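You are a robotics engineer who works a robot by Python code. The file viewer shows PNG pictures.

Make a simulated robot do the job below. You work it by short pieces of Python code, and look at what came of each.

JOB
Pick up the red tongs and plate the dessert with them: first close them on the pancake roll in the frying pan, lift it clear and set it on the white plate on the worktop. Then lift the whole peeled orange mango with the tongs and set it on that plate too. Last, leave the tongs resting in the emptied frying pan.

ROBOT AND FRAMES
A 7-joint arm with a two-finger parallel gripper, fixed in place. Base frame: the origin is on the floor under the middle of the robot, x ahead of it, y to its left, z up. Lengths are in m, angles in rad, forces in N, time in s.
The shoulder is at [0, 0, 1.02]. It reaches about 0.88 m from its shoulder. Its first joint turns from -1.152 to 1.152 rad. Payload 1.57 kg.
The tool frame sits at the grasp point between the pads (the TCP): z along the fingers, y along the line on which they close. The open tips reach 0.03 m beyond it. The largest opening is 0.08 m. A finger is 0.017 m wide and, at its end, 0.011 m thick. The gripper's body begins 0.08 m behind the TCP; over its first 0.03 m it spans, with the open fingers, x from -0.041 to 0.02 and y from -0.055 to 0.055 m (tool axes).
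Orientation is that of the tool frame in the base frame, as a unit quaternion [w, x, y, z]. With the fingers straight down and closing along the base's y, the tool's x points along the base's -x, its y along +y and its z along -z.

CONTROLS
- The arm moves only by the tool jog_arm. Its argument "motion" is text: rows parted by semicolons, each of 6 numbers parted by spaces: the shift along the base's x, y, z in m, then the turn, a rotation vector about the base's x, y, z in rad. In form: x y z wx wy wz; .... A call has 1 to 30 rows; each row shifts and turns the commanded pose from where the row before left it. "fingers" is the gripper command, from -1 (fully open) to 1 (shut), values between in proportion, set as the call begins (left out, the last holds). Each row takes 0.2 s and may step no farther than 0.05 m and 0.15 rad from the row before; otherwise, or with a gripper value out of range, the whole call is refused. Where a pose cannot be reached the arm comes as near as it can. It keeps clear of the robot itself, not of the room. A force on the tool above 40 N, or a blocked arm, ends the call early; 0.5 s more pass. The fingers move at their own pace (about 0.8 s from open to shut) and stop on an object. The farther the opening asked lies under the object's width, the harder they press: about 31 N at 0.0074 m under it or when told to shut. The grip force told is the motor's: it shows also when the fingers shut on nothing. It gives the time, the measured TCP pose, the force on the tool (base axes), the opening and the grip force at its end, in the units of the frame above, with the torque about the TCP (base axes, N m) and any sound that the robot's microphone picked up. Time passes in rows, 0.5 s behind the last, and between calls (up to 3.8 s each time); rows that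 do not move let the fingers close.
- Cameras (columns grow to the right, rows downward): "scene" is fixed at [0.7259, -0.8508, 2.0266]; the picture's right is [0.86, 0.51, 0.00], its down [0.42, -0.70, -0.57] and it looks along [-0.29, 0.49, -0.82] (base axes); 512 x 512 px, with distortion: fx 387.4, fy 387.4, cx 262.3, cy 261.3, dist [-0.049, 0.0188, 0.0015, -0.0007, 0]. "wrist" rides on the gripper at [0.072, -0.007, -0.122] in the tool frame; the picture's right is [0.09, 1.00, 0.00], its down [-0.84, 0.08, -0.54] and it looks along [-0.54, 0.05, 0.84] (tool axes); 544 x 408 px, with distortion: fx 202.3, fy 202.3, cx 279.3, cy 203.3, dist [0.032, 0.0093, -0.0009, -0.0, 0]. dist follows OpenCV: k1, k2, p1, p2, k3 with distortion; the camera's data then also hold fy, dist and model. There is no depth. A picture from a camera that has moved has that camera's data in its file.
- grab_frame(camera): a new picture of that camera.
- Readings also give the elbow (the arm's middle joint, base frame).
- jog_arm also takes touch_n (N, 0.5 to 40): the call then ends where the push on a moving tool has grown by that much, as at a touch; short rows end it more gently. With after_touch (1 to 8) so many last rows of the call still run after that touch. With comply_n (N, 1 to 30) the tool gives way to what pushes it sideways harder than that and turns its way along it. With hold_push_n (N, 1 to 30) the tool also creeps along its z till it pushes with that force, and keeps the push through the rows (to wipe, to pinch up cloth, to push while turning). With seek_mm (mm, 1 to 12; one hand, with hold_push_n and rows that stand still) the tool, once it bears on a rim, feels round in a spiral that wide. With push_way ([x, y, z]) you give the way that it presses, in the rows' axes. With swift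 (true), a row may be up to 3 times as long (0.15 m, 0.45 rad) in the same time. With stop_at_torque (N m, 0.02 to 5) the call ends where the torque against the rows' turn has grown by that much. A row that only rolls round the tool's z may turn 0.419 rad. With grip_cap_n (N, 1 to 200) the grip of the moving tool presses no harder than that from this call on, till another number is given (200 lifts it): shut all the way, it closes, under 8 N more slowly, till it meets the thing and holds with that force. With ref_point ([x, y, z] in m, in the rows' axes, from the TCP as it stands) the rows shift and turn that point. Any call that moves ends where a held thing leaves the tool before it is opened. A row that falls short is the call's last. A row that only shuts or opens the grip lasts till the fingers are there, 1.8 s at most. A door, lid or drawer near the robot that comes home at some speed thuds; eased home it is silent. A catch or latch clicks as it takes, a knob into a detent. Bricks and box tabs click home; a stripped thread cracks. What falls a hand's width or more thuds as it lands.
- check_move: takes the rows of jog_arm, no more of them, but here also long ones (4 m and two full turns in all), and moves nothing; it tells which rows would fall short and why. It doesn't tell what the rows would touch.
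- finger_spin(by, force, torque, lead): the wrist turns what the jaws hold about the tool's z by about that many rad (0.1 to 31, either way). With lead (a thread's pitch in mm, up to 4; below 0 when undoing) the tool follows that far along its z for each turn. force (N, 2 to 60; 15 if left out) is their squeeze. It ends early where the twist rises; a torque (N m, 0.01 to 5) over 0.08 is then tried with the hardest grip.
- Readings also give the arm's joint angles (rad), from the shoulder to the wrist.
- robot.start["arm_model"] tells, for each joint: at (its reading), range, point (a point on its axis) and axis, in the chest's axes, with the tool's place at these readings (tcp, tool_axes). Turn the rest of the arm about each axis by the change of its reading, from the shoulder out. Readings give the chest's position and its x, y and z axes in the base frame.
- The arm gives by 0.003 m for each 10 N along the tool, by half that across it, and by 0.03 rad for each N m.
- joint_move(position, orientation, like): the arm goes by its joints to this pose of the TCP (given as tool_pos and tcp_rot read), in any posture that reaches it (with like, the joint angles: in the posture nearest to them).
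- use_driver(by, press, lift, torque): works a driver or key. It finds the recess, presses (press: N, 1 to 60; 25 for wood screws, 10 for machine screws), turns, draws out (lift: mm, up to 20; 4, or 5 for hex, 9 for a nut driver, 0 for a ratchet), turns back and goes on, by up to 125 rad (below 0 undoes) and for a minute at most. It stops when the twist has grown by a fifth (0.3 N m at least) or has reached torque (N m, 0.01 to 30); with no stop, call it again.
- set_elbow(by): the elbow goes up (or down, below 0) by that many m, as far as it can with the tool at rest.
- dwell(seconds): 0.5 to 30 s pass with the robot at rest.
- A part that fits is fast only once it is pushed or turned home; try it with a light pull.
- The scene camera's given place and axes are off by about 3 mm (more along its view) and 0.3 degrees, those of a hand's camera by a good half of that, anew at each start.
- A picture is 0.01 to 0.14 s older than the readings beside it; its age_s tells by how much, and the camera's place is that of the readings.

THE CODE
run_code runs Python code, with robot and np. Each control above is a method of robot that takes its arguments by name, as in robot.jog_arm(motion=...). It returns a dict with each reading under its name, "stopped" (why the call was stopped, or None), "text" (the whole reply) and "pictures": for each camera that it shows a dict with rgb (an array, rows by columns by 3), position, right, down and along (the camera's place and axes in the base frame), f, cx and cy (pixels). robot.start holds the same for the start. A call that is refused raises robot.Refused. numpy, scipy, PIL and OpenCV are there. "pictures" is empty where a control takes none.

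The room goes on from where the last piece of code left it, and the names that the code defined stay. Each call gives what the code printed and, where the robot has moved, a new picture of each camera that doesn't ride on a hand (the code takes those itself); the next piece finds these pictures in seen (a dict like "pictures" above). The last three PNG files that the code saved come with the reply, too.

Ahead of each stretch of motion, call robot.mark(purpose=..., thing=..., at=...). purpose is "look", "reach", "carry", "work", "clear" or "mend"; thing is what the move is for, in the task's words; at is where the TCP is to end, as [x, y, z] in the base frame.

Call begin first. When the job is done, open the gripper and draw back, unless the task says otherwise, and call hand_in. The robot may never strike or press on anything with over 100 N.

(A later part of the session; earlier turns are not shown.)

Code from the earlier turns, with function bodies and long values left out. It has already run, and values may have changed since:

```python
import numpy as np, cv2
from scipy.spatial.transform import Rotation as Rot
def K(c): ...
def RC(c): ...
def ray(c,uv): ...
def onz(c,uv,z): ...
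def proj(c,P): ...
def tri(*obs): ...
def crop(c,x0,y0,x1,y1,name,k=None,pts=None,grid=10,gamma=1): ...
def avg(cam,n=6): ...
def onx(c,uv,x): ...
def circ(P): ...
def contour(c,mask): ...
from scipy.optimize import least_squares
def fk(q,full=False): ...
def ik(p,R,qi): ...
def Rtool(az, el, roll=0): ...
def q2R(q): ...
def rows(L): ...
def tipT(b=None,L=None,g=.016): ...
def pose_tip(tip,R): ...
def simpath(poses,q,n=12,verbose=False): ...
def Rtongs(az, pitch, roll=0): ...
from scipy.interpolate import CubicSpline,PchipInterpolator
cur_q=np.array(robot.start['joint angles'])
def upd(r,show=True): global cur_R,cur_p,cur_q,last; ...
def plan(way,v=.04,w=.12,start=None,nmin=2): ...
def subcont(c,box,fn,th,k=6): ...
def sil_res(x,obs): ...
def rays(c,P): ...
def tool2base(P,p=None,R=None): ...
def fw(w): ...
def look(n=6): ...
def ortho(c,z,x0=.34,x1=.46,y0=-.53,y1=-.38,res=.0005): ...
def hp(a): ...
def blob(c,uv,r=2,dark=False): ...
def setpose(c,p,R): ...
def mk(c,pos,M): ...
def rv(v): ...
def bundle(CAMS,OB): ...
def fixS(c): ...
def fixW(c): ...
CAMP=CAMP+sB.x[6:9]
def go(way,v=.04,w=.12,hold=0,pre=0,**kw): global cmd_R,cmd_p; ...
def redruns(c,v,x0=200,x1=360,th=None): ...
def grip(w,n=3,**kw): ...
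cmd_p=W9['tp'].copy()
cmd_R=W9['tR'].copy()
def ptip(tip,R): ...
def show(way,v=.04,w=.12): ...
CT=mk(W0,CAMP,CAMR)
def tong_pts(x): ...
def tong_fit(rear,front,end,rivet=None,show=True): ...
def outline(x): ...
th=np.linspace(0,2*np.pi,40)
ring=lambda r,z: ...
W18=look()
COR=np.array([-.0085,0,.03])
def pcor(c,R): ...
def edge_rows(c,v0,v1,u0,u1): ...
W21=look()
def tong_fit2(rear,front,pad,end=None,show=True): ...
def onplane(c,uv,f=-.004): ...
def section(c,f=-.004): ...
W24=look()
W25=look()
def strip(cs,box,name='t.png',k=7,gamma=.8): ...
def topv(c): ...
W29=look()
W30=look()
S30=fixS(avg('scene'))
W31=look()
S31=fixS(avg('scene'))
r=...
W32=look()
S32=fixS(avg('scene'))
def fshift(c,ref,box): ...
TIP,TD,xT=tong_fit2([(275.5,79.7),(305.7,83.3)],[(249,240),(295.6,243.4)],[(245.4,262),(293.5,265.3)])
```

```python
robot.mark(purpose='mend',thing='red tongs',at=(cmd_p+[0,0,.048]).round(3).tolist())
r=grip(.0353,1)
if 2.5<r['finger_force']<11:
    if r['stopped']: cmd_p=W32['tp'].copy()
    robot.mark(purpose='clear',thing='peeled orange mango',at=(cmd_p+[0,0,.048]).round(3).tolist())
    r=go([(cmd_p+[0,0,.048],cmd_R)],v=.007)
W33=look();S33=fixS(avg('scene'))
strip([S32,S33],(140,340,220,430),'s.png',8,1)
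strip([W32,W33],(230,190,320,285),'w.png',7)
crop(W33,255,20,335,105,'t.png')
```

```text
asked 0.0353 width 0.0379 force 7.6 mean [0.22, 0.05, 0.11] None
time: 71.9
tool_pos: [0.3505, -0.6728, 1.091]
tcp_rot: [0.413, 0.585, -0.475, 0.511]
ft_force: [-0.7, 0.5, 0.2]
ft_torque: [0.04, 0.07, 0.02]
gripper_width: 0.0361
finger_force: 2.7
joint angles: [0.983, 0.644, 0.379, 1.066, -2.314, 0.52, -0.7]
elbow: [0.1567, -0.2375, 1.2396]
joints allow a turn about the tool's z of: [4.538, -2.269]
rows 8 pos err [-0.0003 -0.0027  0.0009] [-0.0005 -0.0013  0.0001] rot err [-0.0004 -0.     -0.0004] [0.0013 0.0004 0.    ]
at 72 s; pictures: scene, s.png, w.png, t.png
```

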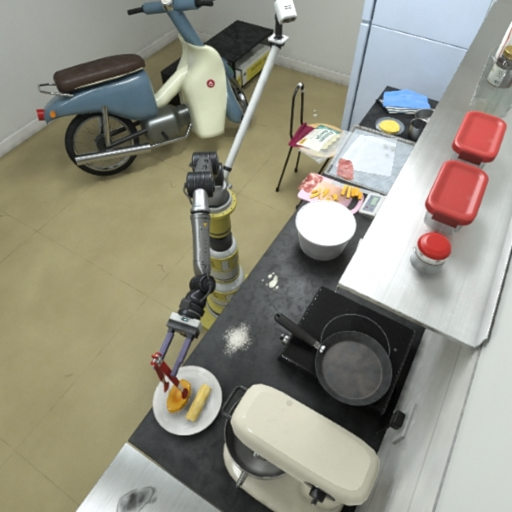

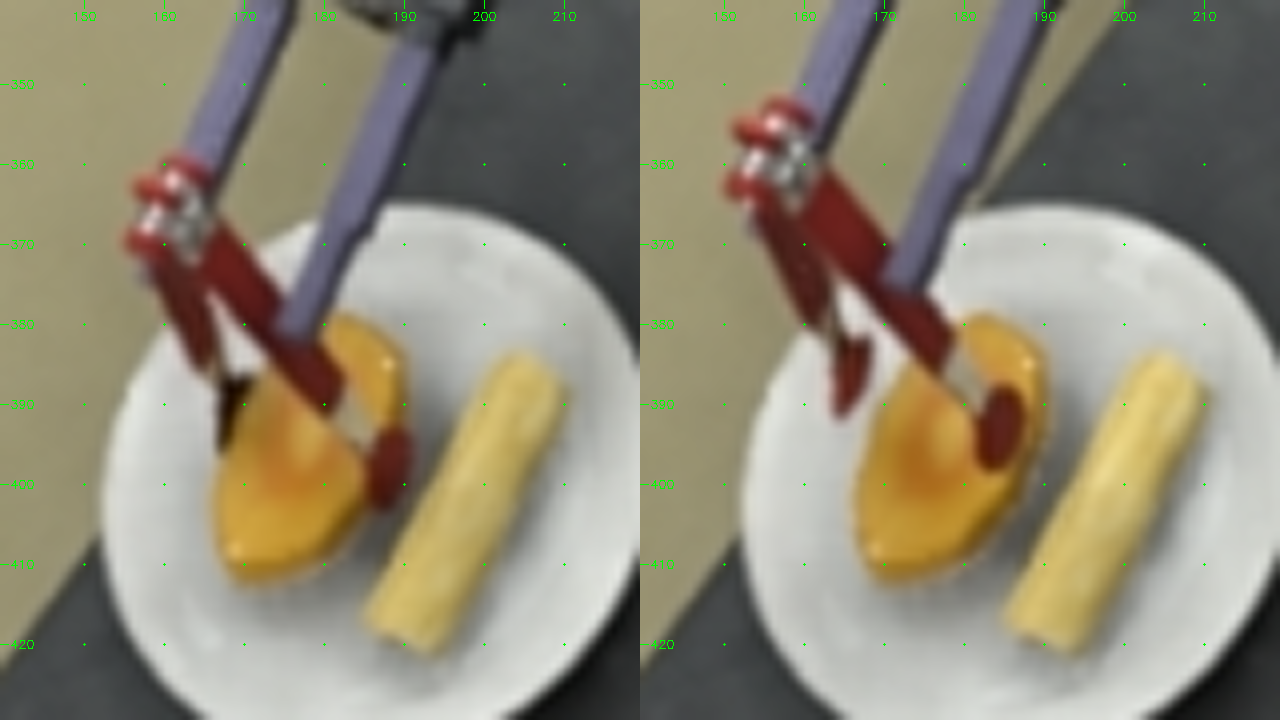

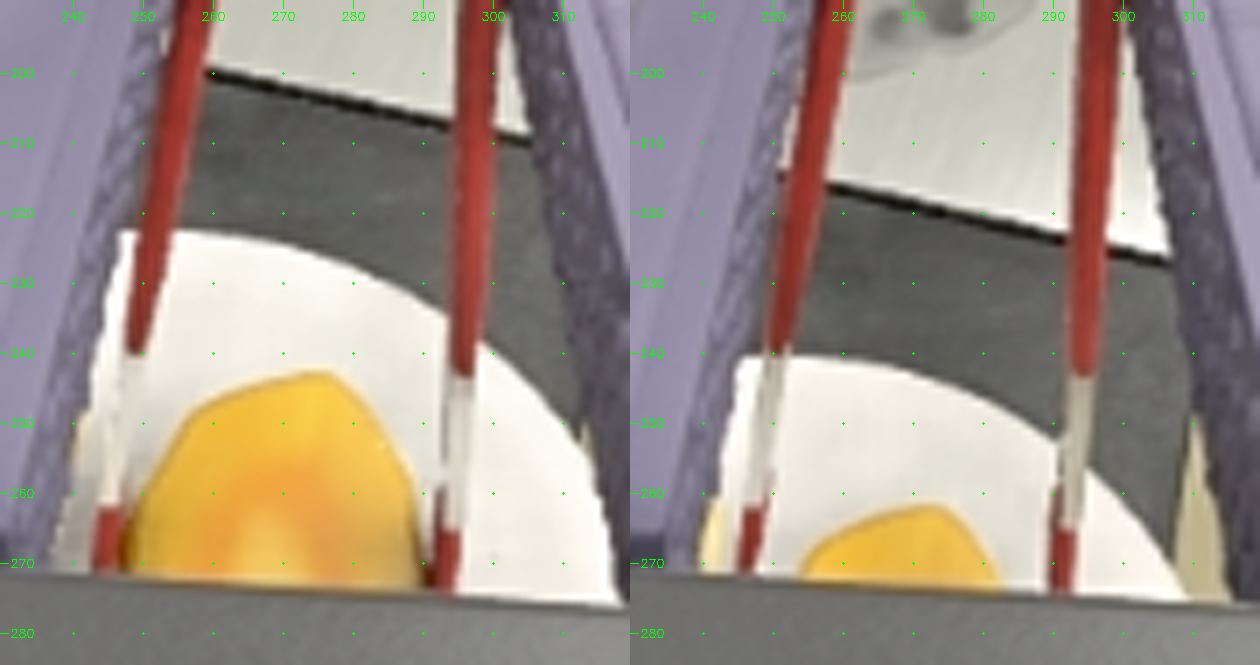

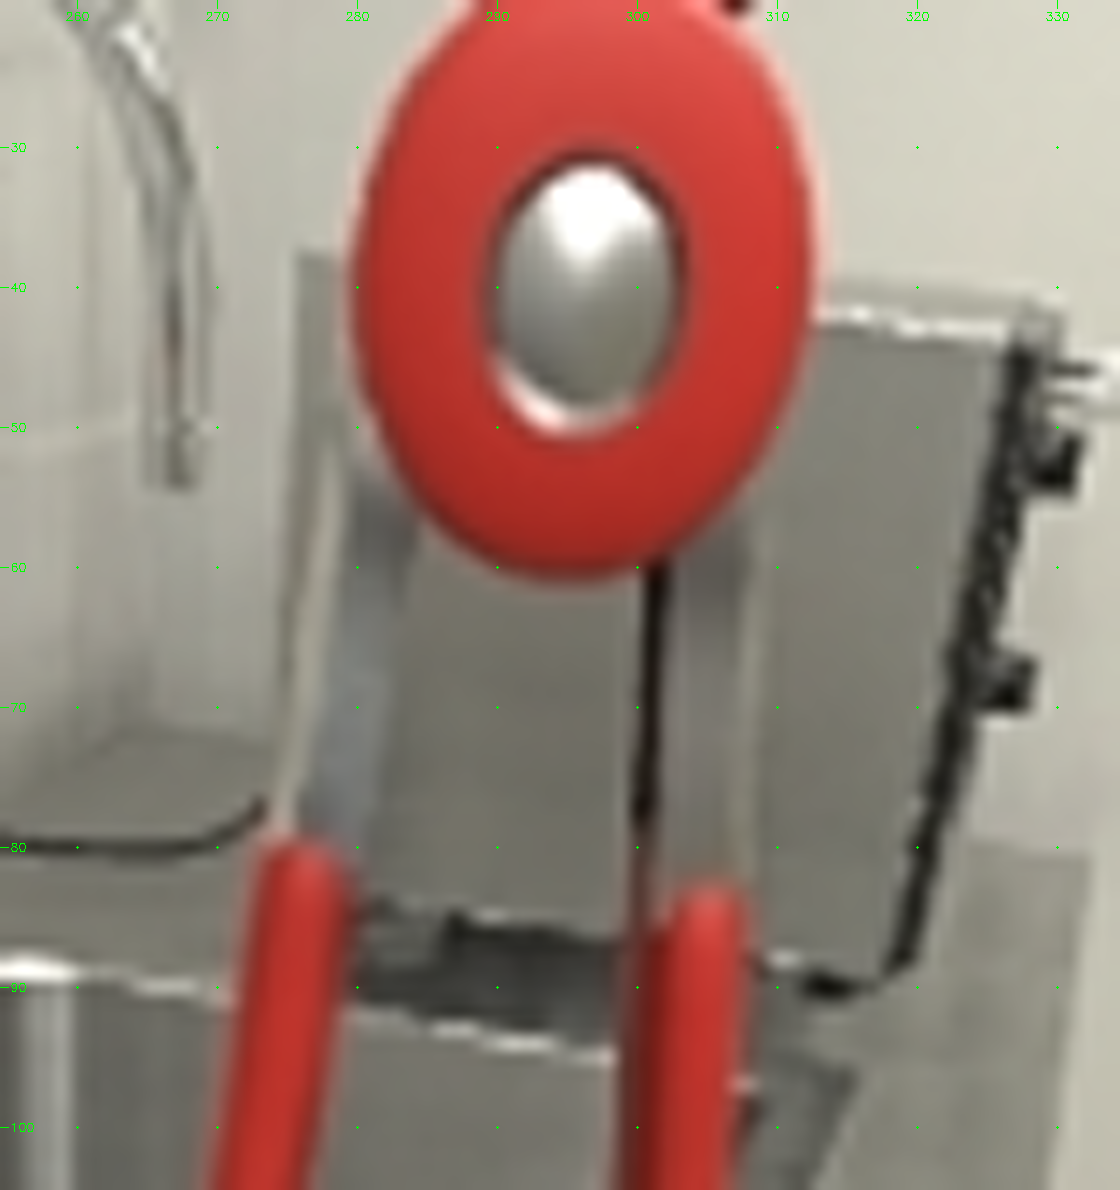

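```python
way=[pcor([.375,-.60,1.115],Rtool(-76,28)),pcor([.405,-.46,1.13],Rtool(-72,59))]
show(way,v=.03,w=.08)
PANC=np.array([.757,-.387,0]);PSI=-38;dp=np.array([np.cos(np.radians(PSI)),np.sin(np.radians(PSI)),0])
robot.mark(purpose='carry',thing='red tongs to the frying pan',at=[.668,-.318,.99])
go(way,v=.03,w=.08,hold=1)
W34=look();S34=fixS(avg('scene'))
crop(W34,215,20,355,285,'w.png',grid=10)
```

```text
tip [ 0.357 -0.696  0.913] tcp [ 0.351 -0.67   1.09 ] wrist [ 0.305 -0.456  1.12 ] 0.558 [ 0.98  0.64  0.38  1.07 -2.32  0.52 -0.7 ] 0.0 ytilt -0.1
tip [ 0.358 -0.687  0.916] tcp [ 0.352 -0.665  1.094] wrist [ 0.306 -0.451  1.128] 0.556 [ 0.97  0.63  0.37  1.09 -2.28  0.51 -0.73] 0.0 ytilt -0.1
tip [ 0.359 -0.66   0.925] tcp [ 0.355 -0.648  1.103] wrist [ 0.308 -0.437  1.151] 0.552 [ 0.96  0.59  0.32  1.16 -2.13  0.46 -0.87] 0.0 ytilt -0.1
tip [ 0.36  -0.624  0.937] tcp [ 0.359 -0.626  1.116] wrist [ 0.312 -0.421  1.181] 0.548 [ 0.93  0.57  0.22  1.24 -1.89  0.42 -1.1 ] 0.0 ytilt -0.1
tip [ 0.361 -0.589  0.948] tcp [ 0.364 -0.605  1.126] wrist [ 0.316 -0.406  1.209] 0.548 [ 0.91  0.56  0.12  1.31 -1.58  0.4  -1.39] 0.0 ytilt -0.0
tip [ 0.361 -0.555  0.958] tcp [ 0.368 -0.585  1.135] wrist [ 0.321 -0.393  1.233] 0.55 [ 0.89  0.56  0.04  1.34 -1.27  0.41 -1.69] 0.0 ytilt -0.0
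tip [ 0.362 -0.521  0.967] tcp [ 0.373 -0.565  1.14 ] wrist [ 0.326 -0.381  1.255] 0.554 [ 0.86  0.55 -0.01  1.35 -1.    0.47 -1.95] 0.0 ytilt 0.0
tip [ 0.363 -0.488  0.976] tcp [ 0.377 -0.545  1.145] wrist [ 0.331 -0.372  1.275] 0.56 [ 0.84  0.55 -0.04  1.34 -0.78  0.55 -2.15] 0.0 ytilt 0.1
tip [ 0.363 -0.456  0.986] tcp [ 0.382 -0.526  1.15 ] wrist [ 0.338 -0.363  1.293] 0.567 [ 0.82  0.55 -0.06  1.31 -0.63  0.64 -2.29] 0.0 ytilt 0.1
tip [ 0.364 -0.424  0.997] tcp [ 0.387 -0.507  1.154] wrist [ 0.344 -0.357  1.311] 0.575 [ 0.8   0.55 -0.09  1.27 -0.51  0.75 -2.4 ] 0.0 ytilt 0.1
tip [ 0.364 -0.394  1.007] tcp [ 0.392 -0.488  1.157] wrist [ 0.351 -0.351  1.326] 0.584 [ 0.79  0.56 -0.11  1.23 -0.42  0.86 -2.47] 0.0 ytilt 0.1
tip [ 0.365 -0.365  1.018] tcp [ 0.397 -0.47   1.159] wrist [ 0.359 -0.347  1.339] 0.593 [ 0.77  0.58 -0.13  1.18 -0.34  0.98 -2.53] 0.0 ytilt 0.0
tip [ 0.366 -0.344  1.025] tcp [ 0.401 -0.457  1.16 ] wrist [ 0.365 -0.345  1.347] 0.6 [ 0.76  0.6  -0.14  1.14 -0.3   1.06 -2.56] 0.0 ytilt 0.0
tip [ 0.366 -0.337  1.028] tcp [ 0.402 -0.452  1.16 ] wrist [ 0.367 -0.344  1.35 ] 0.602 [ 0.75  0.6  -0.14  1.12 -0.28  1.09 -2.57] 0.0 ytilt 0.0
13 every row is in reach
time: 74.8
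tool_pos: [0.4023, -0.4529, 1.1593]
tcp_rot: [0.157, 0.779, -0.566, 0.218]
ft_force: [-0.2, 0.5, -1.2]
ft_torque: [0.03, -0.03, 0.01]
gripper_width: 0.0361
finger_force: 2.5
joint angles: [0.754, 0.607, -0.157, 1.143, -0.284, 1.077, -2.564]
elbow: [0.1559, -0.1441, 1.3287]
joints allow a turn about the tool's z of: [5.585, -0.349]
rows 14 pos err [-0.0002 -0.0007 -0.0008] [-0.0003  0.0002 -0.0012] rot err [-0.0023 -0.003   0.0006] [-0.0018 -0.0038  0.0009]
at 75 s; pictures: scene, w.png
```

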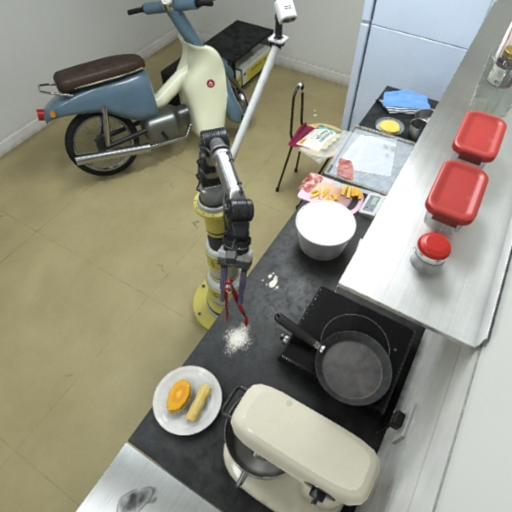

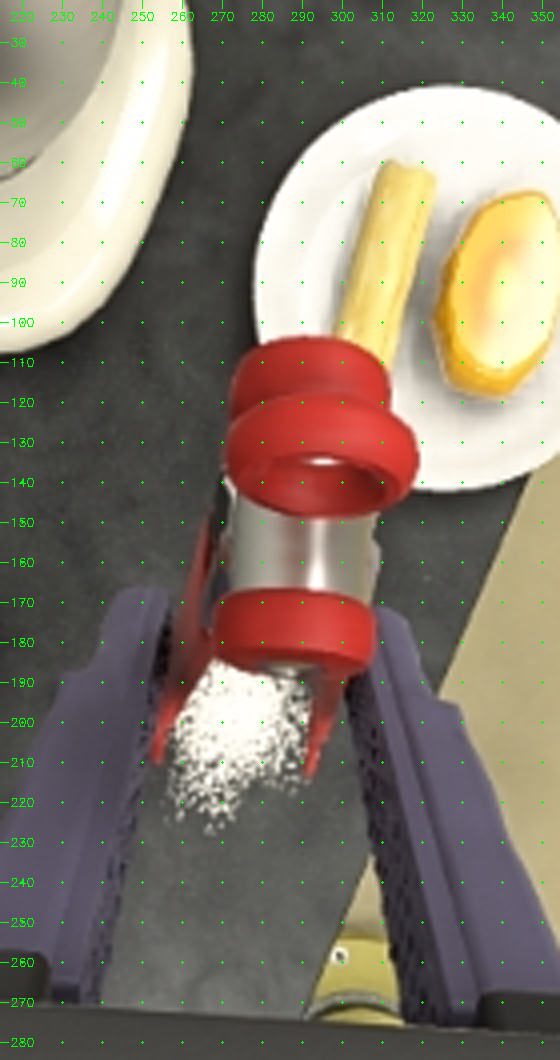

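```python
r=grip(0,1,grip_cap_n=24)
W35=look();S35=fixS(avg('scene'))
if r['stopped']: cmd_p=W35['tp'].copy();cmd_R=W35['tR'].copy()
def f(x):
    P,d,n,H=tong_pts(x);r=[];t=np.linspace(-1.6,1.6,61)
    for sg,e in ((-1,(253.5,210.5)),(1,(291.8,213.7))):
        uv=proj(CT,[P(.23+.029*np.cos(a),.0155*np.sin(a),sg) for a in t]);r+=list(uv[uv[:,1].argmax()]-e)
    r+=list(proj(CT,H+.0125*n)[0]-(286.5,185));r+=[((COR-H)@d-.0944)*500]
    return np.array(r)
s=least_squares(f,[.05,-.04,.7,.1,0,0]);xT=s.x.copy();P,TD,n,H=tong_pts(xT);TIP=P(.259,0,0);print(np.degrees(xT[2]),(COR-H)@TD,(COR-H)@n,s.fun)
xc=xT.copy();xc[3]=-.0066/.259
X=tool2base(outline(xc),W35['tp'],W35['tR'])
crop(W35,225,90,345,240,'w.png',grid=10,pts=proj(W35,X))
crop(S35,200,250,280,345,'s.png',grid=10,pts=proj(S35,X))
```

```text
asked 0 width 0.0135 force 20.1 mean [-0.05, 0.05, -1.3] None
37.2915044884669 0.09440000000030213 -0.0014273761692684891 [-0.0116  0.1542  0.0118 -0.1557  0.      0.      0.    ]
at 76 s; pictures: scene, w.png, s.png
```

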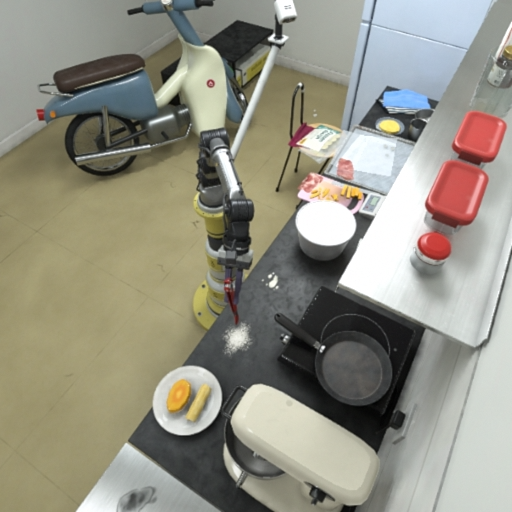

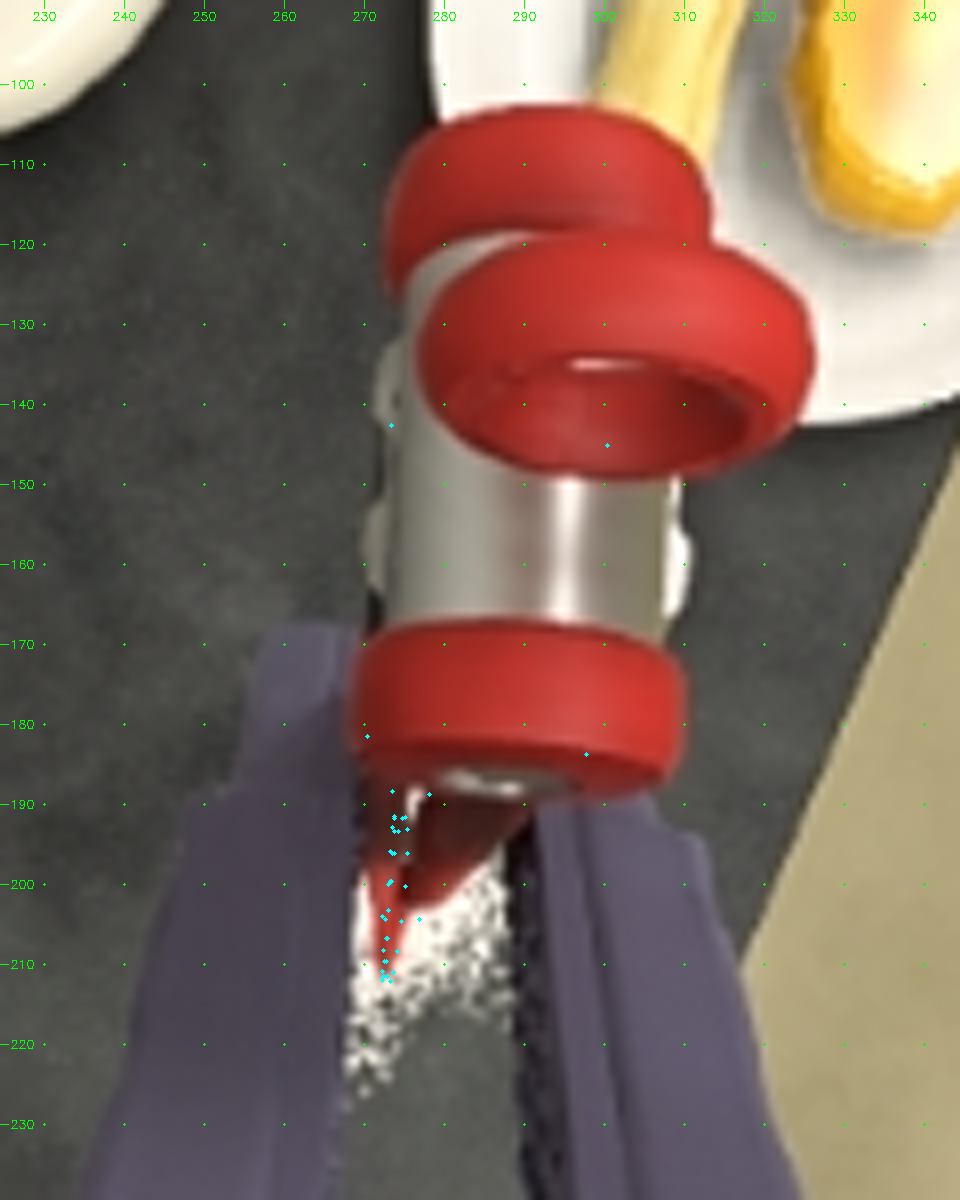

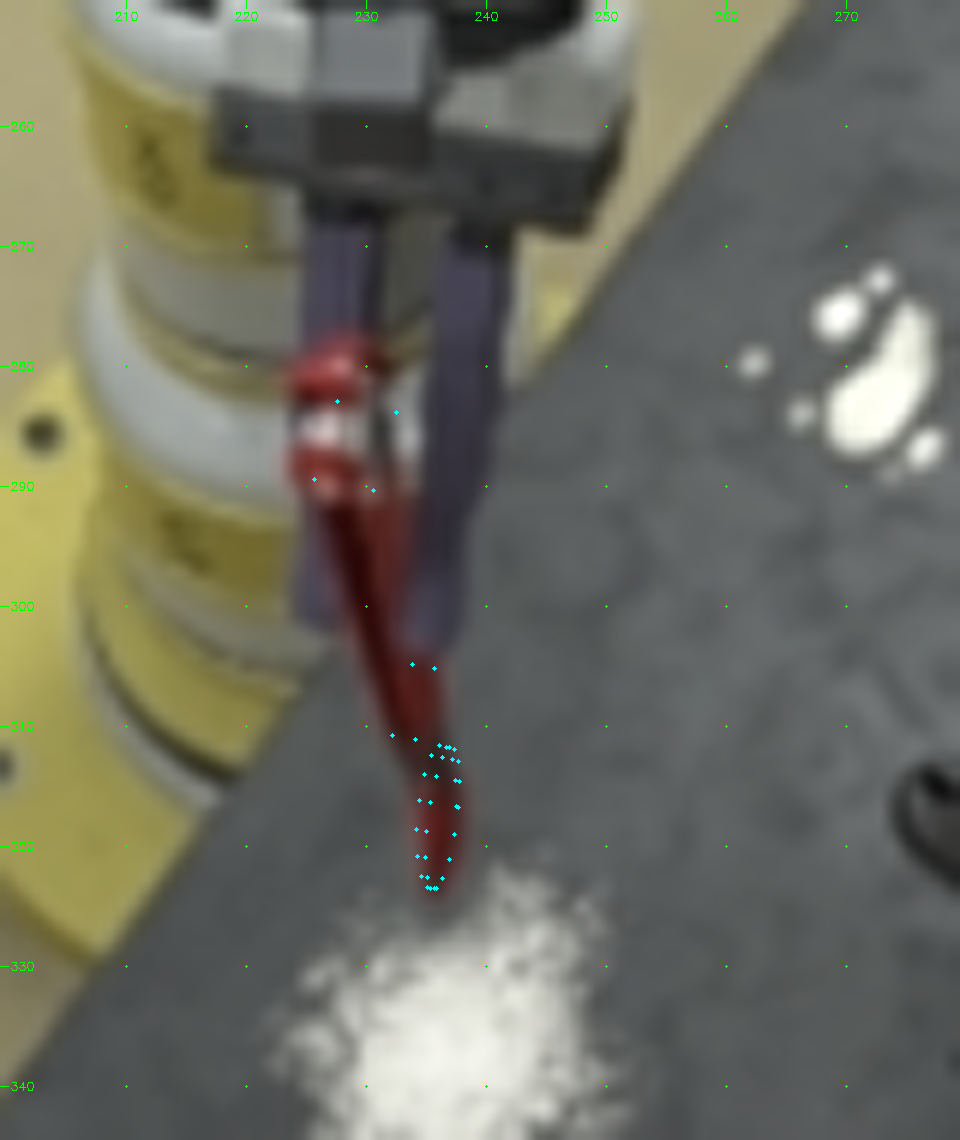

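```python
def sweep(n=26):
    k=np.arange(n)+.5;sp=np.minimum(1,np.minimum(k,n-k)/2.5);u=np.r_[0,np.cumsum(sp)]/sp.sum()
    c0=cmd_p+cmd_R@COR;c1=PANC-dp*.088+[0,0,1.005]
    cp=PchipInterpolator([0,.3,.65,1],[c0,[.44,-.40,1.15],[.56,-.335,1.11],c1]);E=Rot.from_matrix(cmd_R@Rtool(-72,59).T).as_rotvec()
    PP=[pcor(cp(t),rv(E*(1-t))@Rtool(-72+(PSI+72)*t,59+(45-59)*t,180*t)) for t in u]
    return [np.r_[b[0]-a[0],Rot.from_matrix(b[1]@a[1].T).as_rotvec()] for a,b in zip(PP[:-1],PP[1:])],PP
L,PP=sweep();q=cur_q
hd=np.linspace([.49,-.372,.99],[.65,-.381,.95],30)
for p,R in PP:
    q,e,_=ik(p,R,q);X=tool2base([H+s_*TD for s_ in np.linspace(-.02,.26,20)]+[CAMP],p,R)
    print((p+R@TIP).round(3),p.round(3),(p-.221*R[:,2]).round(3),'cam',(p+R@CAMP).round(2),q.round(2),round(e,4),'handle',np.linalg.norm(X[:,None]-hd,axis=2).min().round(3))
print(max(np.linalg.norm(l[3:]) for l in L),max(np.linalg.norm(l[:3]) for l in L),robot.check_move(motion=rows(L))['text'])
```

```text
[ 0.399 -0.442  0.967] [ 0.402 -0.452  1.16 ] [ 0.367 -0.344  1.35 ] cam [ 0.41 -0.45  1.3 ] [ 0.75  0.61 -0.16  1.13 -0.28  1.09 -2.57] 0.0 handle 0.115
[ 0.402 -0.439  0.968] [ 0.402 -0.451  1.161] [ 0.367 -0.342  1.351] cam [ 0.41 -0.45  1.3 ] [ 0.75  0.61 -0.16  1.14 -0.28  1.09 -2.54] 0.0 handle 0.111
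[ 0.41  -0.433  0.971] [ 0.402 -0.445  1.165] [ 0.364 -0.336  1.353] cam [ 0.4  -0.44  1.31] [ 0.75  0.59 -0.16  1.16 -0.28  1.07 -2.47] 0.0 handle 0.101
[ 0.426 -0.423  0.977] [ 0.404 -0.437  1.169] [ 0.362 -0.327  1.357] cam [ 0.39 -0.44  1.31] [ 0.73  0.56 -0.16  1.19 -0.28  1.06 -2.35] 0.0 handle 0.082
[ 0.443 -0.414  0.983] [ 0.406 -0.428  1.173] [ 0.362 -0.318  1.359] cam [ 0.38 -0.43  1.31] [ 0.72  0.54 -0.15  1.22 -0.28  1.04 -2.22] 0.0 handle 0.062
[ 0.462 -0.406  0.989] [ 0.41  -0.42   1.175] [ 0.362 -0.308  1.36 ] cam [ 0.38 -0.42  1.31] [ 0.71  0.52 -0.15  1.24 -0.29  1.02 -2.09] 0.0 handle 0.043
[ 0.481 -0.398  0.995] [ 0.415 -0.411  1.177] [ 0.363 -0.299  1.361] cam [ 0.37 -0.41  1.31] [ 0.69  0.5  -0.15  1.27 -0.29  1.   -1.96] 0.0 handle 0.028
[ 0.5   -0.392  1.001] [ 0.42  -0.402  1.178] [ 0.365 -0.29   1.36 ] cam [ 0.37 -0.4   1.31] [ 0.67  0.49 -0.14  1.29 -0.29  0.98 -1.83] 0.0 handle 0.023
[ 0.519 -0.386  1.008] [ 0.426 -0.394  1.178] [ 0.367 -0.282  1.359] cam [ 0.37 -0.39  1.31] [ 0.66  0.47 -0.14  1.31 -0.3   0.96 -1.7 ] 0.0 handle 0.027
[ 0.539 -0.381  1.014] [ 0.433 -0.385  1.176] [ 0.37  -0.273  1.356] cam [ 0.36 -0.38  1.3 ] [ 0.64  0.46 -0.14  1.33 -0.3   0.93 -1.57] 0.0 handle 0.036
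[ 0.56  -0.376  1.019] [ 0.443 -0.375  1.174] [ 0.376 -0.263  1.352] cam [ 0.36 -0.37  1.29] [ 0.61  0.45 -0.13  1.34 -0.31  0.91 -1.42] 0.0 handle 0.045
[ 0.583 -0.37   1.024] [ 0.455 -0.364  1.169] [ 0.384 -0.252  1.346] cam [ 0.37 -0.36  1.28] [ 0.58  0.46 -0.12  1.35 -0.33  0.88 -1.27] 0.0 handle 0.056
[ 0.607 -0.365  1.028] [ 0.469 -0.354  1.164] [ 0.395 -0.242  1.339] cam [ 0.38 -0.34  1.27] [ 0.55  0.46 -0.12  1.36 -0.34  0.86 -1.12] 0.0 handle 0.066
[ 0.63  -0.362  1.031] [ 0.484 -0.344  1.157] [ 0.406 -0.232  1.332] cam [ 0.38 -0.33  1.26] [ 0.52  0.47 -0.11  1.36 -0.36  0.84 -0.97] 0.0 handle 0.076
[ 0.653 -0.36   1.034] [ 0.5   -0.335  1.15 ] [ 0.418 -0.224  1.323] cam [ 0.39 -0.32  1.24] [ 0.49  0.49 -0.1   1.35 -0.38  0.81 -0.82] 0.0 handle 0.085
[ 0.675 -0.361  1.037] [ 0.516 -0.328  1.143] [ 0.431 -0.218  1.314] cam [ 0.41 -0.3   1.23] [ 0.47  0.51 -0.1   1.33 -0.39  0.79 -0.68] 0.0 handle 0.093
[ 0.695 -0.365  1.039] [ 0.532 -0.324  1.135] [ 0.442 -0.215  1.305] cam [ 0.42 -0.29  1.21] [ 0.45  0.54 -0.09  1.31 -0.4   0.77 -0.54] 0.0 handle 0.101
[ 0.713 -0.371  1.041] [ 0.547 -0.322  1.127] [ 0.453 -0.214  1.295] cam [ 0.43 -0.29  1.2 ] [ 0.44  0.57 -0.09  1.29 -0.4   0.75 -0.41] 0.0 handle 0.11
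[ 0.73  -0.379  1.04 ] [ 0.561 -0.321  1.117] [ 0.464 -0.214  1.284] cam [ 0.44 -0.28  1.18] [ 0.43  0.6  -0.08  1.27 -0.4   0.72 -0.29] 0.0 handle 0.115
[ 0.745 -0.387  1.038] [ 0.576 -0.32   1.106] [ 0.475 -0.214  1.271] cam [ 0.46 -0.27  1.17] [ 0.42  0.63 -0.07  1.24 -0.4   0.69 -0.16] 0.0 handle 0.115
[ 0.759 -0.395  1.034] [ 0.591 -0.319  1.094] [ 0.486 -0.215  1.257] cam [ 0.47 -0.27  1.15] [ 0.42  0.67 -0.07  1.21 -0.4   0.66 -0.04] 0.0 handle 0.113
[ 0.773 -0.403  1.027] [ 0.606 -0.319  1.08 ] [ 0.498 -0.215  1.242] cam [ 0.49 -0.26  1.13] [ 0.41  0.71 -0.06  1.18 -0.4   0.63  0.09] 0.0 handle 0.108
[ 0.785 -0.411  1.019] [ 0.622 -0.318  1.065] [ 0.509 -0.216  1.226] cam [ 0.5  -0.25  1.11] [ 0.4   0.75 -0.05  1.15 -0.41  0.6   0.21] 0.0 handle 0.101
[ 0.797 -0.419  1.008] [ 0.638 -0.317  1.05 ] [ 0.521 -0.217  1.209] cam [ 0.52 -0.25  1.09] [ 0.4   0.79 -0.04  1.11 -0.4   0.57  0.33] 0.0 handle 0.093
[ 0.808 -0.427  0.996] [ 0.653 -0.316  1.034] [ 0.533 -0.219  1.191] cam [ 0.54 -0.24  1.07] [ 0.39  0.84 -0.04  1.07 -0.4   0.55  0.45] 0.0 handle 0.086
[ 0.814 -0.432  0.987] [ 0.663 -0.316  1.024] [ 0.541 -0.22   1.18 ] cam [ 0.55 -0.24  1.06] [ 0.39  0.87 -0.04  1.04 -0.4   0.53  0.52] 0.0 handle 0.083
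[ 0.816 -0.433  0.984] [ 0.666 -0.316  1.02 ] [ 0.543 -0.22   1.176] cam [ 0.55 -0.24  1.05] [ 0.39  0.89 -0.04  1.03 -0.39  0.53  0.54] 0.0 handle 0.083
0.11688607413141668 0.02270214403450635 every row is in reach
at 76 s; pictures: scene
```

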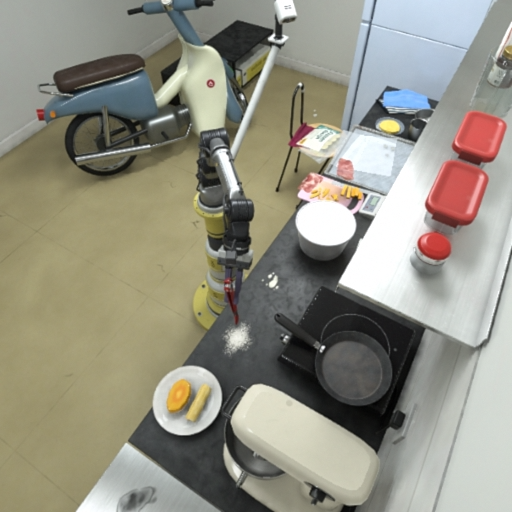

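```python
def sweep(n=24):
    k=np.arange(n)+.5;sp=np.minimum(1,np.minimum(k,n-k)/2.5);u=np.r_[0,np.cumsum(sp)]/sp.sum()
    c0=cmd_p+cmd_R@COR;c1=PANC-dp*.088+[0,0,1.005]
    cp=PchipInterpolator([0,.3,.65,1],[c0,[.435,-.39,1.195],[.56,-.335,1.125],c1]);E=Rot.from_matrix(cmd_R@Rtool(-72,59).T).as_rotvec()
    PP=[pcor(cp(t),rv(E*(1-t))@Rtool(-72+(PSI+72)*t,59+(45-59)*t,180*t)) for t in u]
    return [np.r_[b[0]-a[0],Rot.from_matrix(b[1]@a[1].T).as_rotvec()] for a,b in zip(PP[:-1],PP[1:])],PP
L,PP=sweep()
cl=min(np.linalg.norm(tool2base([H+s_*TD for s_ in np.linspace(-.02,.26,20)]+[CAMP],p,R)[:,None]-hd,axis=2).min() for p,R in PP);print(cl)
assert cl>.05 and 'every row' in robot.check_move(motion=rows(L))['text']
robot.mark(purpose='carry',thing='red tongs to the frying pan',at=[.666,-.316,.987])
r=upd(robot.jog_arm(motion=rows(L)));assert not r['stopped'];cmd_p,cmd_R=PP[-1]
W36=look();S36=fixS(avg('scene'));print(W36['tp']-cmd_p)
X=tool2base(outline(xc),W36['tp'],W36['tR']);th=np.linspace(0,2*np.pi,60);rimP=np.c_[.757+.1104*np.cos(th),-.388+.1104*np.sin(th),th*0+.952]
crop(W36,150,70,410,285,'w.png',grid=10,pts=proj(W36,np.r_[X,rimP]),gamma=.7)
crop(S36,270,280,410,420,'s.png',grid=10,pts=proj(S36,X),gamma=.7)
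```

```text
0.04886258577820946
Traceback (most recent call last):
  File "code63", line 10, in <module>
    assert cl>.05 and 'every row' in robot.check_move(motion=rows(L))['text']
           ^^^^^^^^^^^^^^^^^^^^^^^^^^^^^^^^^^^^^^^^^^^^^^^^^^^^^^^^^^^^^^^^^^
AssertionError
at 76 s; pictures: none, as the robot has not moved
```

```python
assert 'every row' in robot.check_move(motion=rows(L))['text']
robot.mark(purpose='carry',thing='red tongs to the frying pan',at=[.666,-.316,.987])
r=upd(robot.jog_arm(motion=rows(L)));assert not r['stopped'];cmd_p,cmd_R=PP[-1]
W36=look();S36=fixS(avg('scene'));print(W36['tp']-cmd_p)
X=tool2base(outline(xc),W36['tp'],W36['tR']);th=np.linspace(0,2*np.pi,60);rimP=np.c_[.757+.1104*np.cos(th),-.388+.1104*np.sin(th),th*0+.952]
crop(W36,150,70,410,285,'w.png',grid=10,pts=proj(W36,np.r_[X,rimP]),gamma=.7)
crop(S36,270,280,410,420,'s.png',grid=10,pts=proj(S36,X),gamma=.7)
print('lowest pad',X[:32,2].min(),'finger',tool2base([[.0085,0,.03]],W36['tp'],W36['tR']))
```

```text
time: 81.6
tool_pos: [0.6642, -0.317, 1.0202]
tcp_rot: [0.362, 0.301, 0.874, -0.122]
ft_force: [-0.3, -0.4, -1.2]
ft_torque: [0.06, 0.09, -0.03]
gripper_width: 0.0135
finger_force: 19.7
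joint angles: [0.387, 0.864, -0.002, 1.021, -0.386, 0.525, 0.539]
elbow: [0.279, -0.1138, 1.2367]
joints allow a turn about the tool's z of: [2.443, -3.491]
[-0.0014 -0.0001  0.0004]
lowest pad 0.9726546608550106 finger [[ 0.6768 -0.3253  0.9933]]
at 82 s; pictures: scene, w.png, s.png
```

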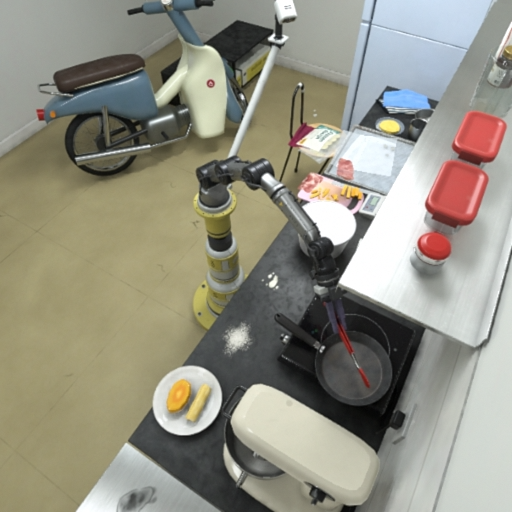

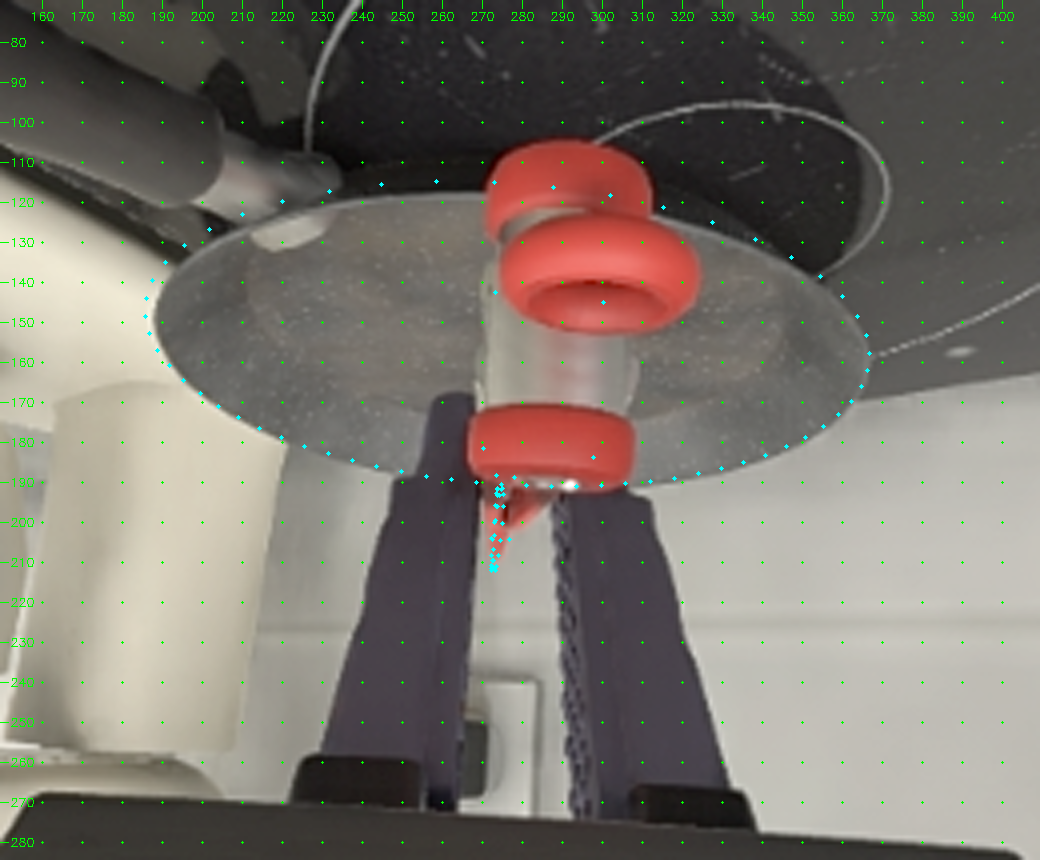

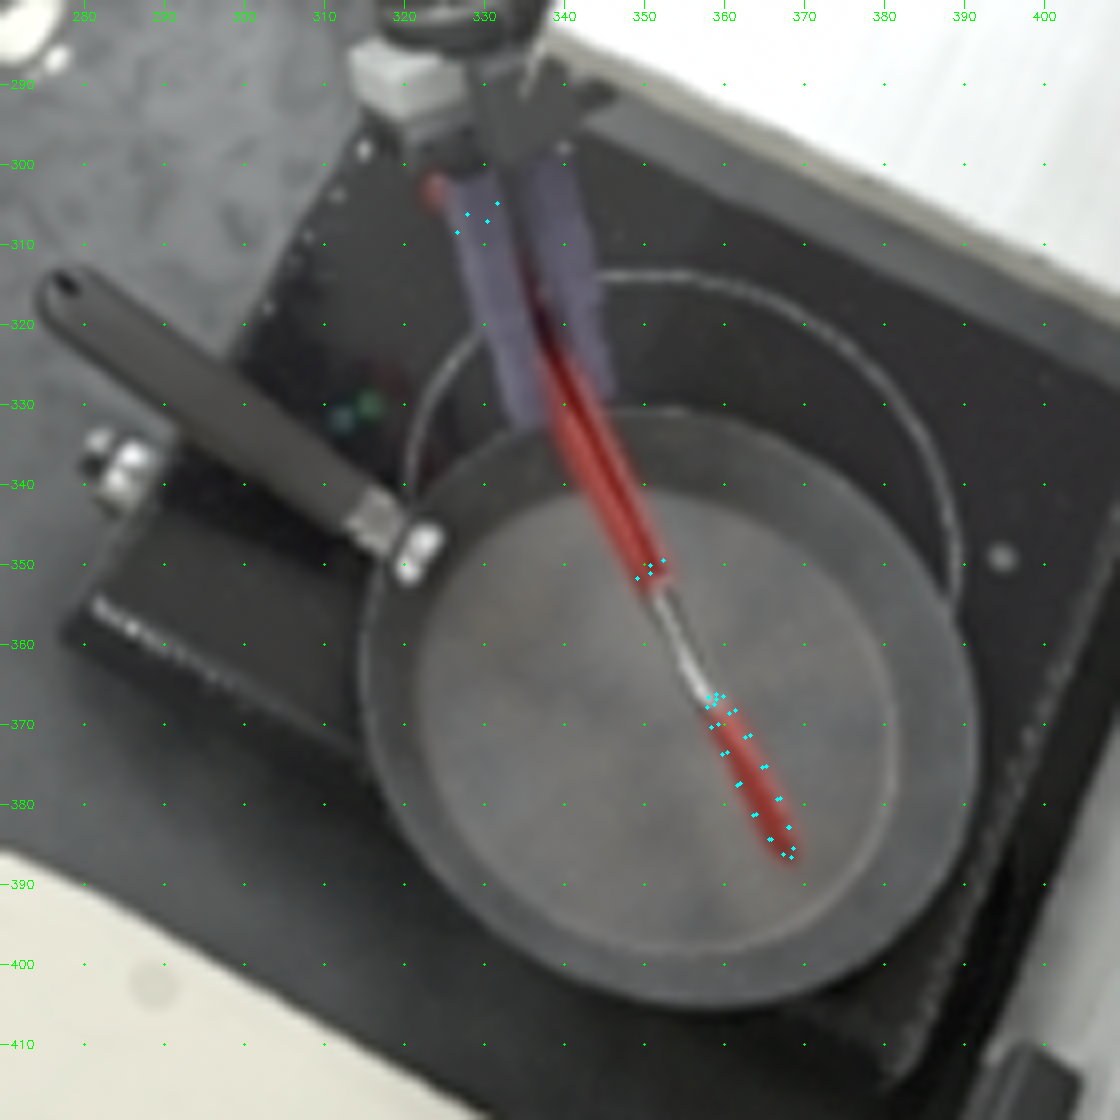

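```python
tgt=cmd_p+dp*.004+[0,0,-.039]
robot.mark(purpose='carry',thing='red tongs to the frying pan',at=tgt.round(3).tolist())
r=go([(tgt,cmd_R)],v=.007,hold=3)
W37=look();S37=fixS(avg('scene'));X=tool2base(outline(xc),W37['tp'],W37['tR'])
print('lowest pad',X[:32,2].min(),'finger',tool2base([[.0085,0,.03]],W37['tp'],W37['tR']))
crop(W37,150,70,410,285,'w.png',grid=10,gamma=.7)
crop(S37,270,280,410,420,'s.png',grid=10,gamma=.7)
```

```text
time: 83.7
tool_pos: [0.67, -0.32, 0.9813]
tcp_rot: [0.364, 0.3, 0.873, -0.122]
ft_force: [-0.6, 1.3, -0.2]
mean force: [-0.2, 0.45, -0.19]
ft_torque: [-0.04, -0.09, 0.03]
gripper_width: 0.0135
finger_force: 20.4
joint angles: [0.391, 0.901, 0.037, 1.026, -0.445, 0.449, 0.6]
elbow: [0.2863, -0.1193, 1.2223]
joints allow a turn about the tool's z of: [2.443, -3.491]
rows 10 pos err [ 0.0006 -0.0015  0.0001] [-0.0004 -0.0014 -0.0013] rot err [ 0.0025 -0.0055  0.0035] [ 0.0017 -0.0013  0.0028]
lowest pad 0.9337334982241133 finger [[ 0.6816 -0.3291  0.954 ]]
at 84 s; pictures: scene, w.png, s.png
```

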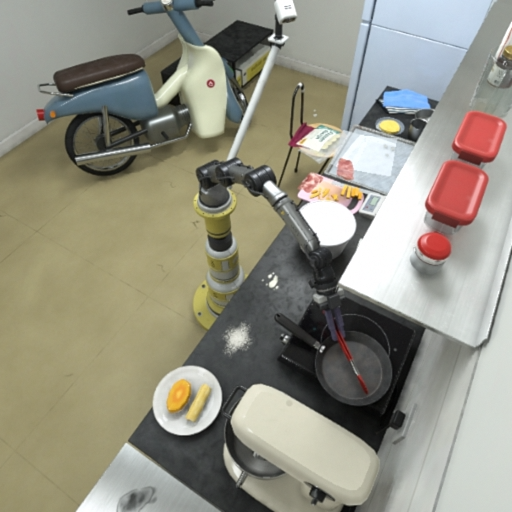

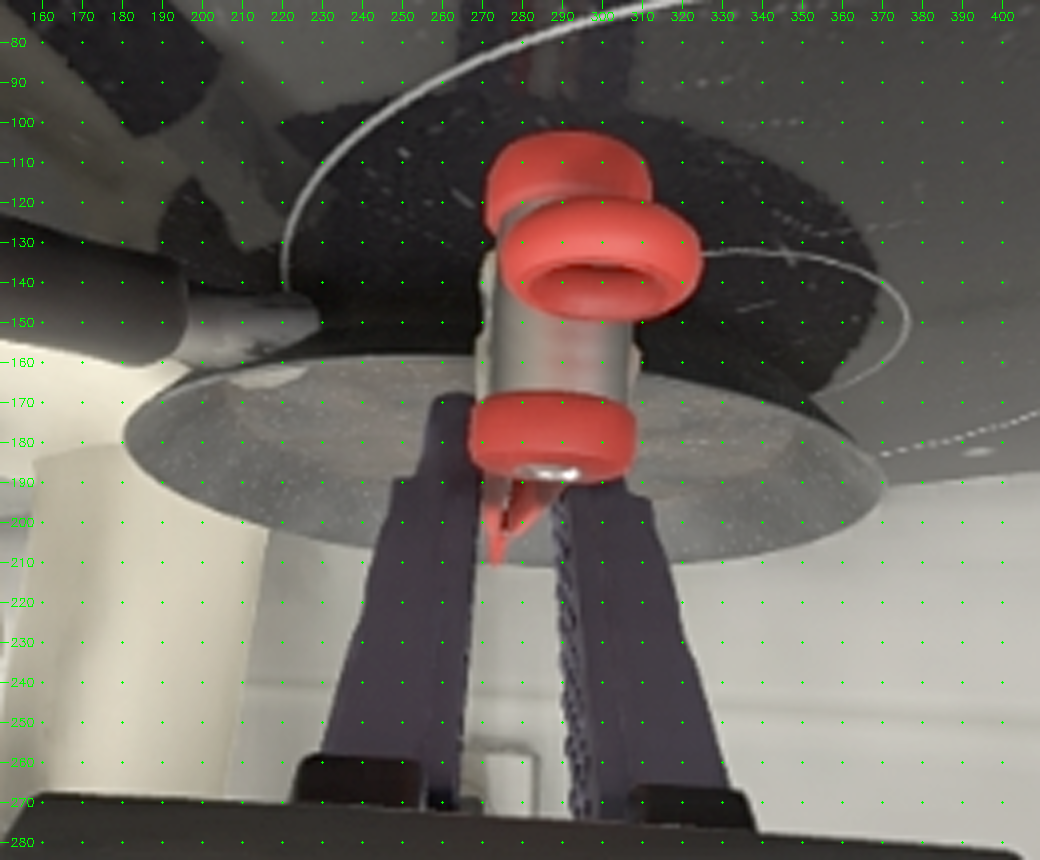

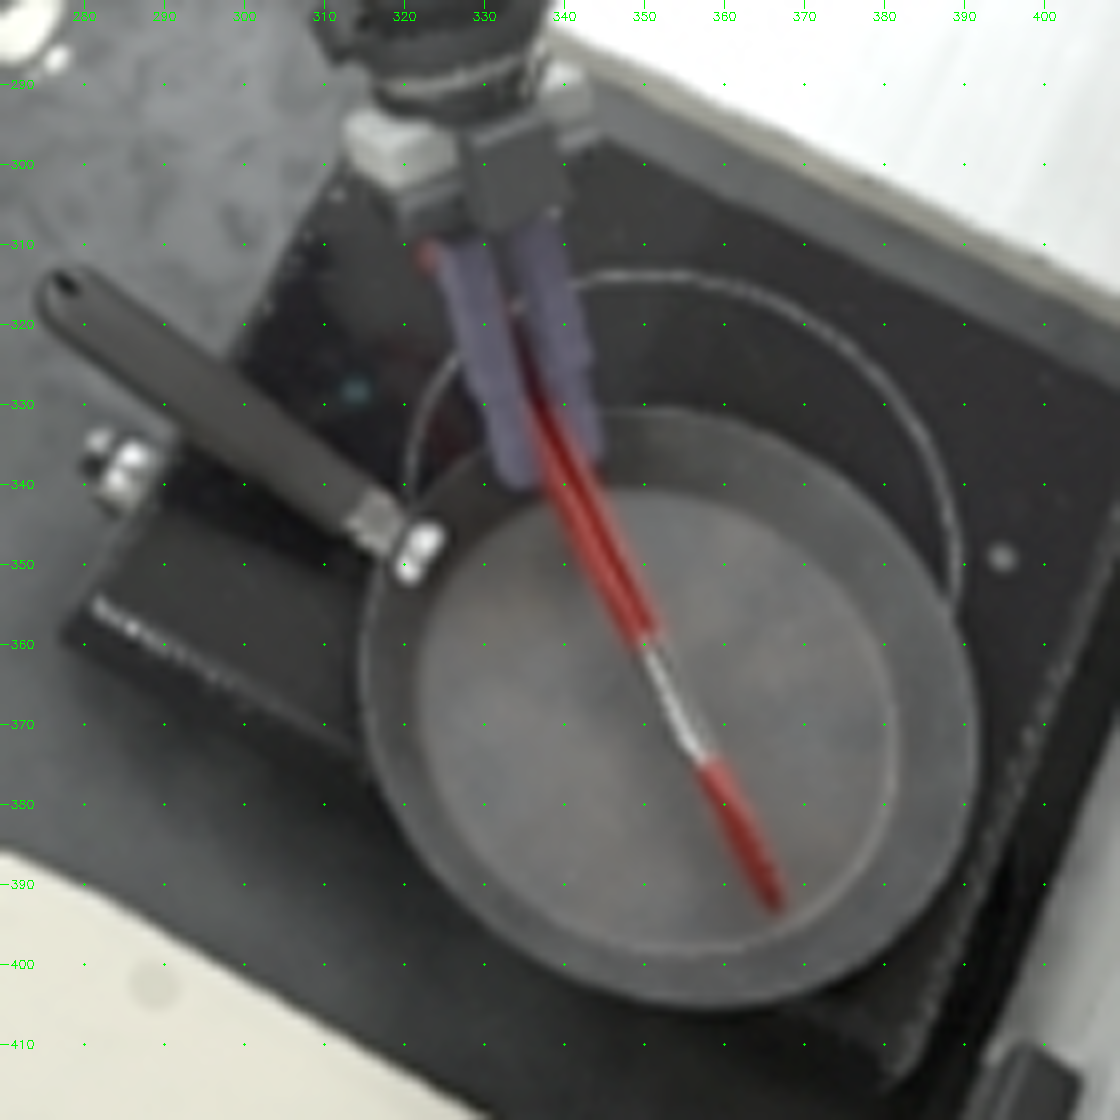

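```python
robot.mark(purpose='clear',thing='red tongs',at=[.52,-.24,1.14])
r=grip(.052,2,grip_cap_n=200)
W38=look();S38=fixS(avg('scene'))
crop(W38,150,70,410,285,'w.png',grid=10,gamma=.7)
crop(S38,270,280,410,420,'s.png',grid=10,gamma=.7)
```

```text
asked 0.052 width 0.0523 force 0.0 mean [-0.36, 0.09, 0.13] None
at 85 s; pictures: scene, w.png, s.png
```

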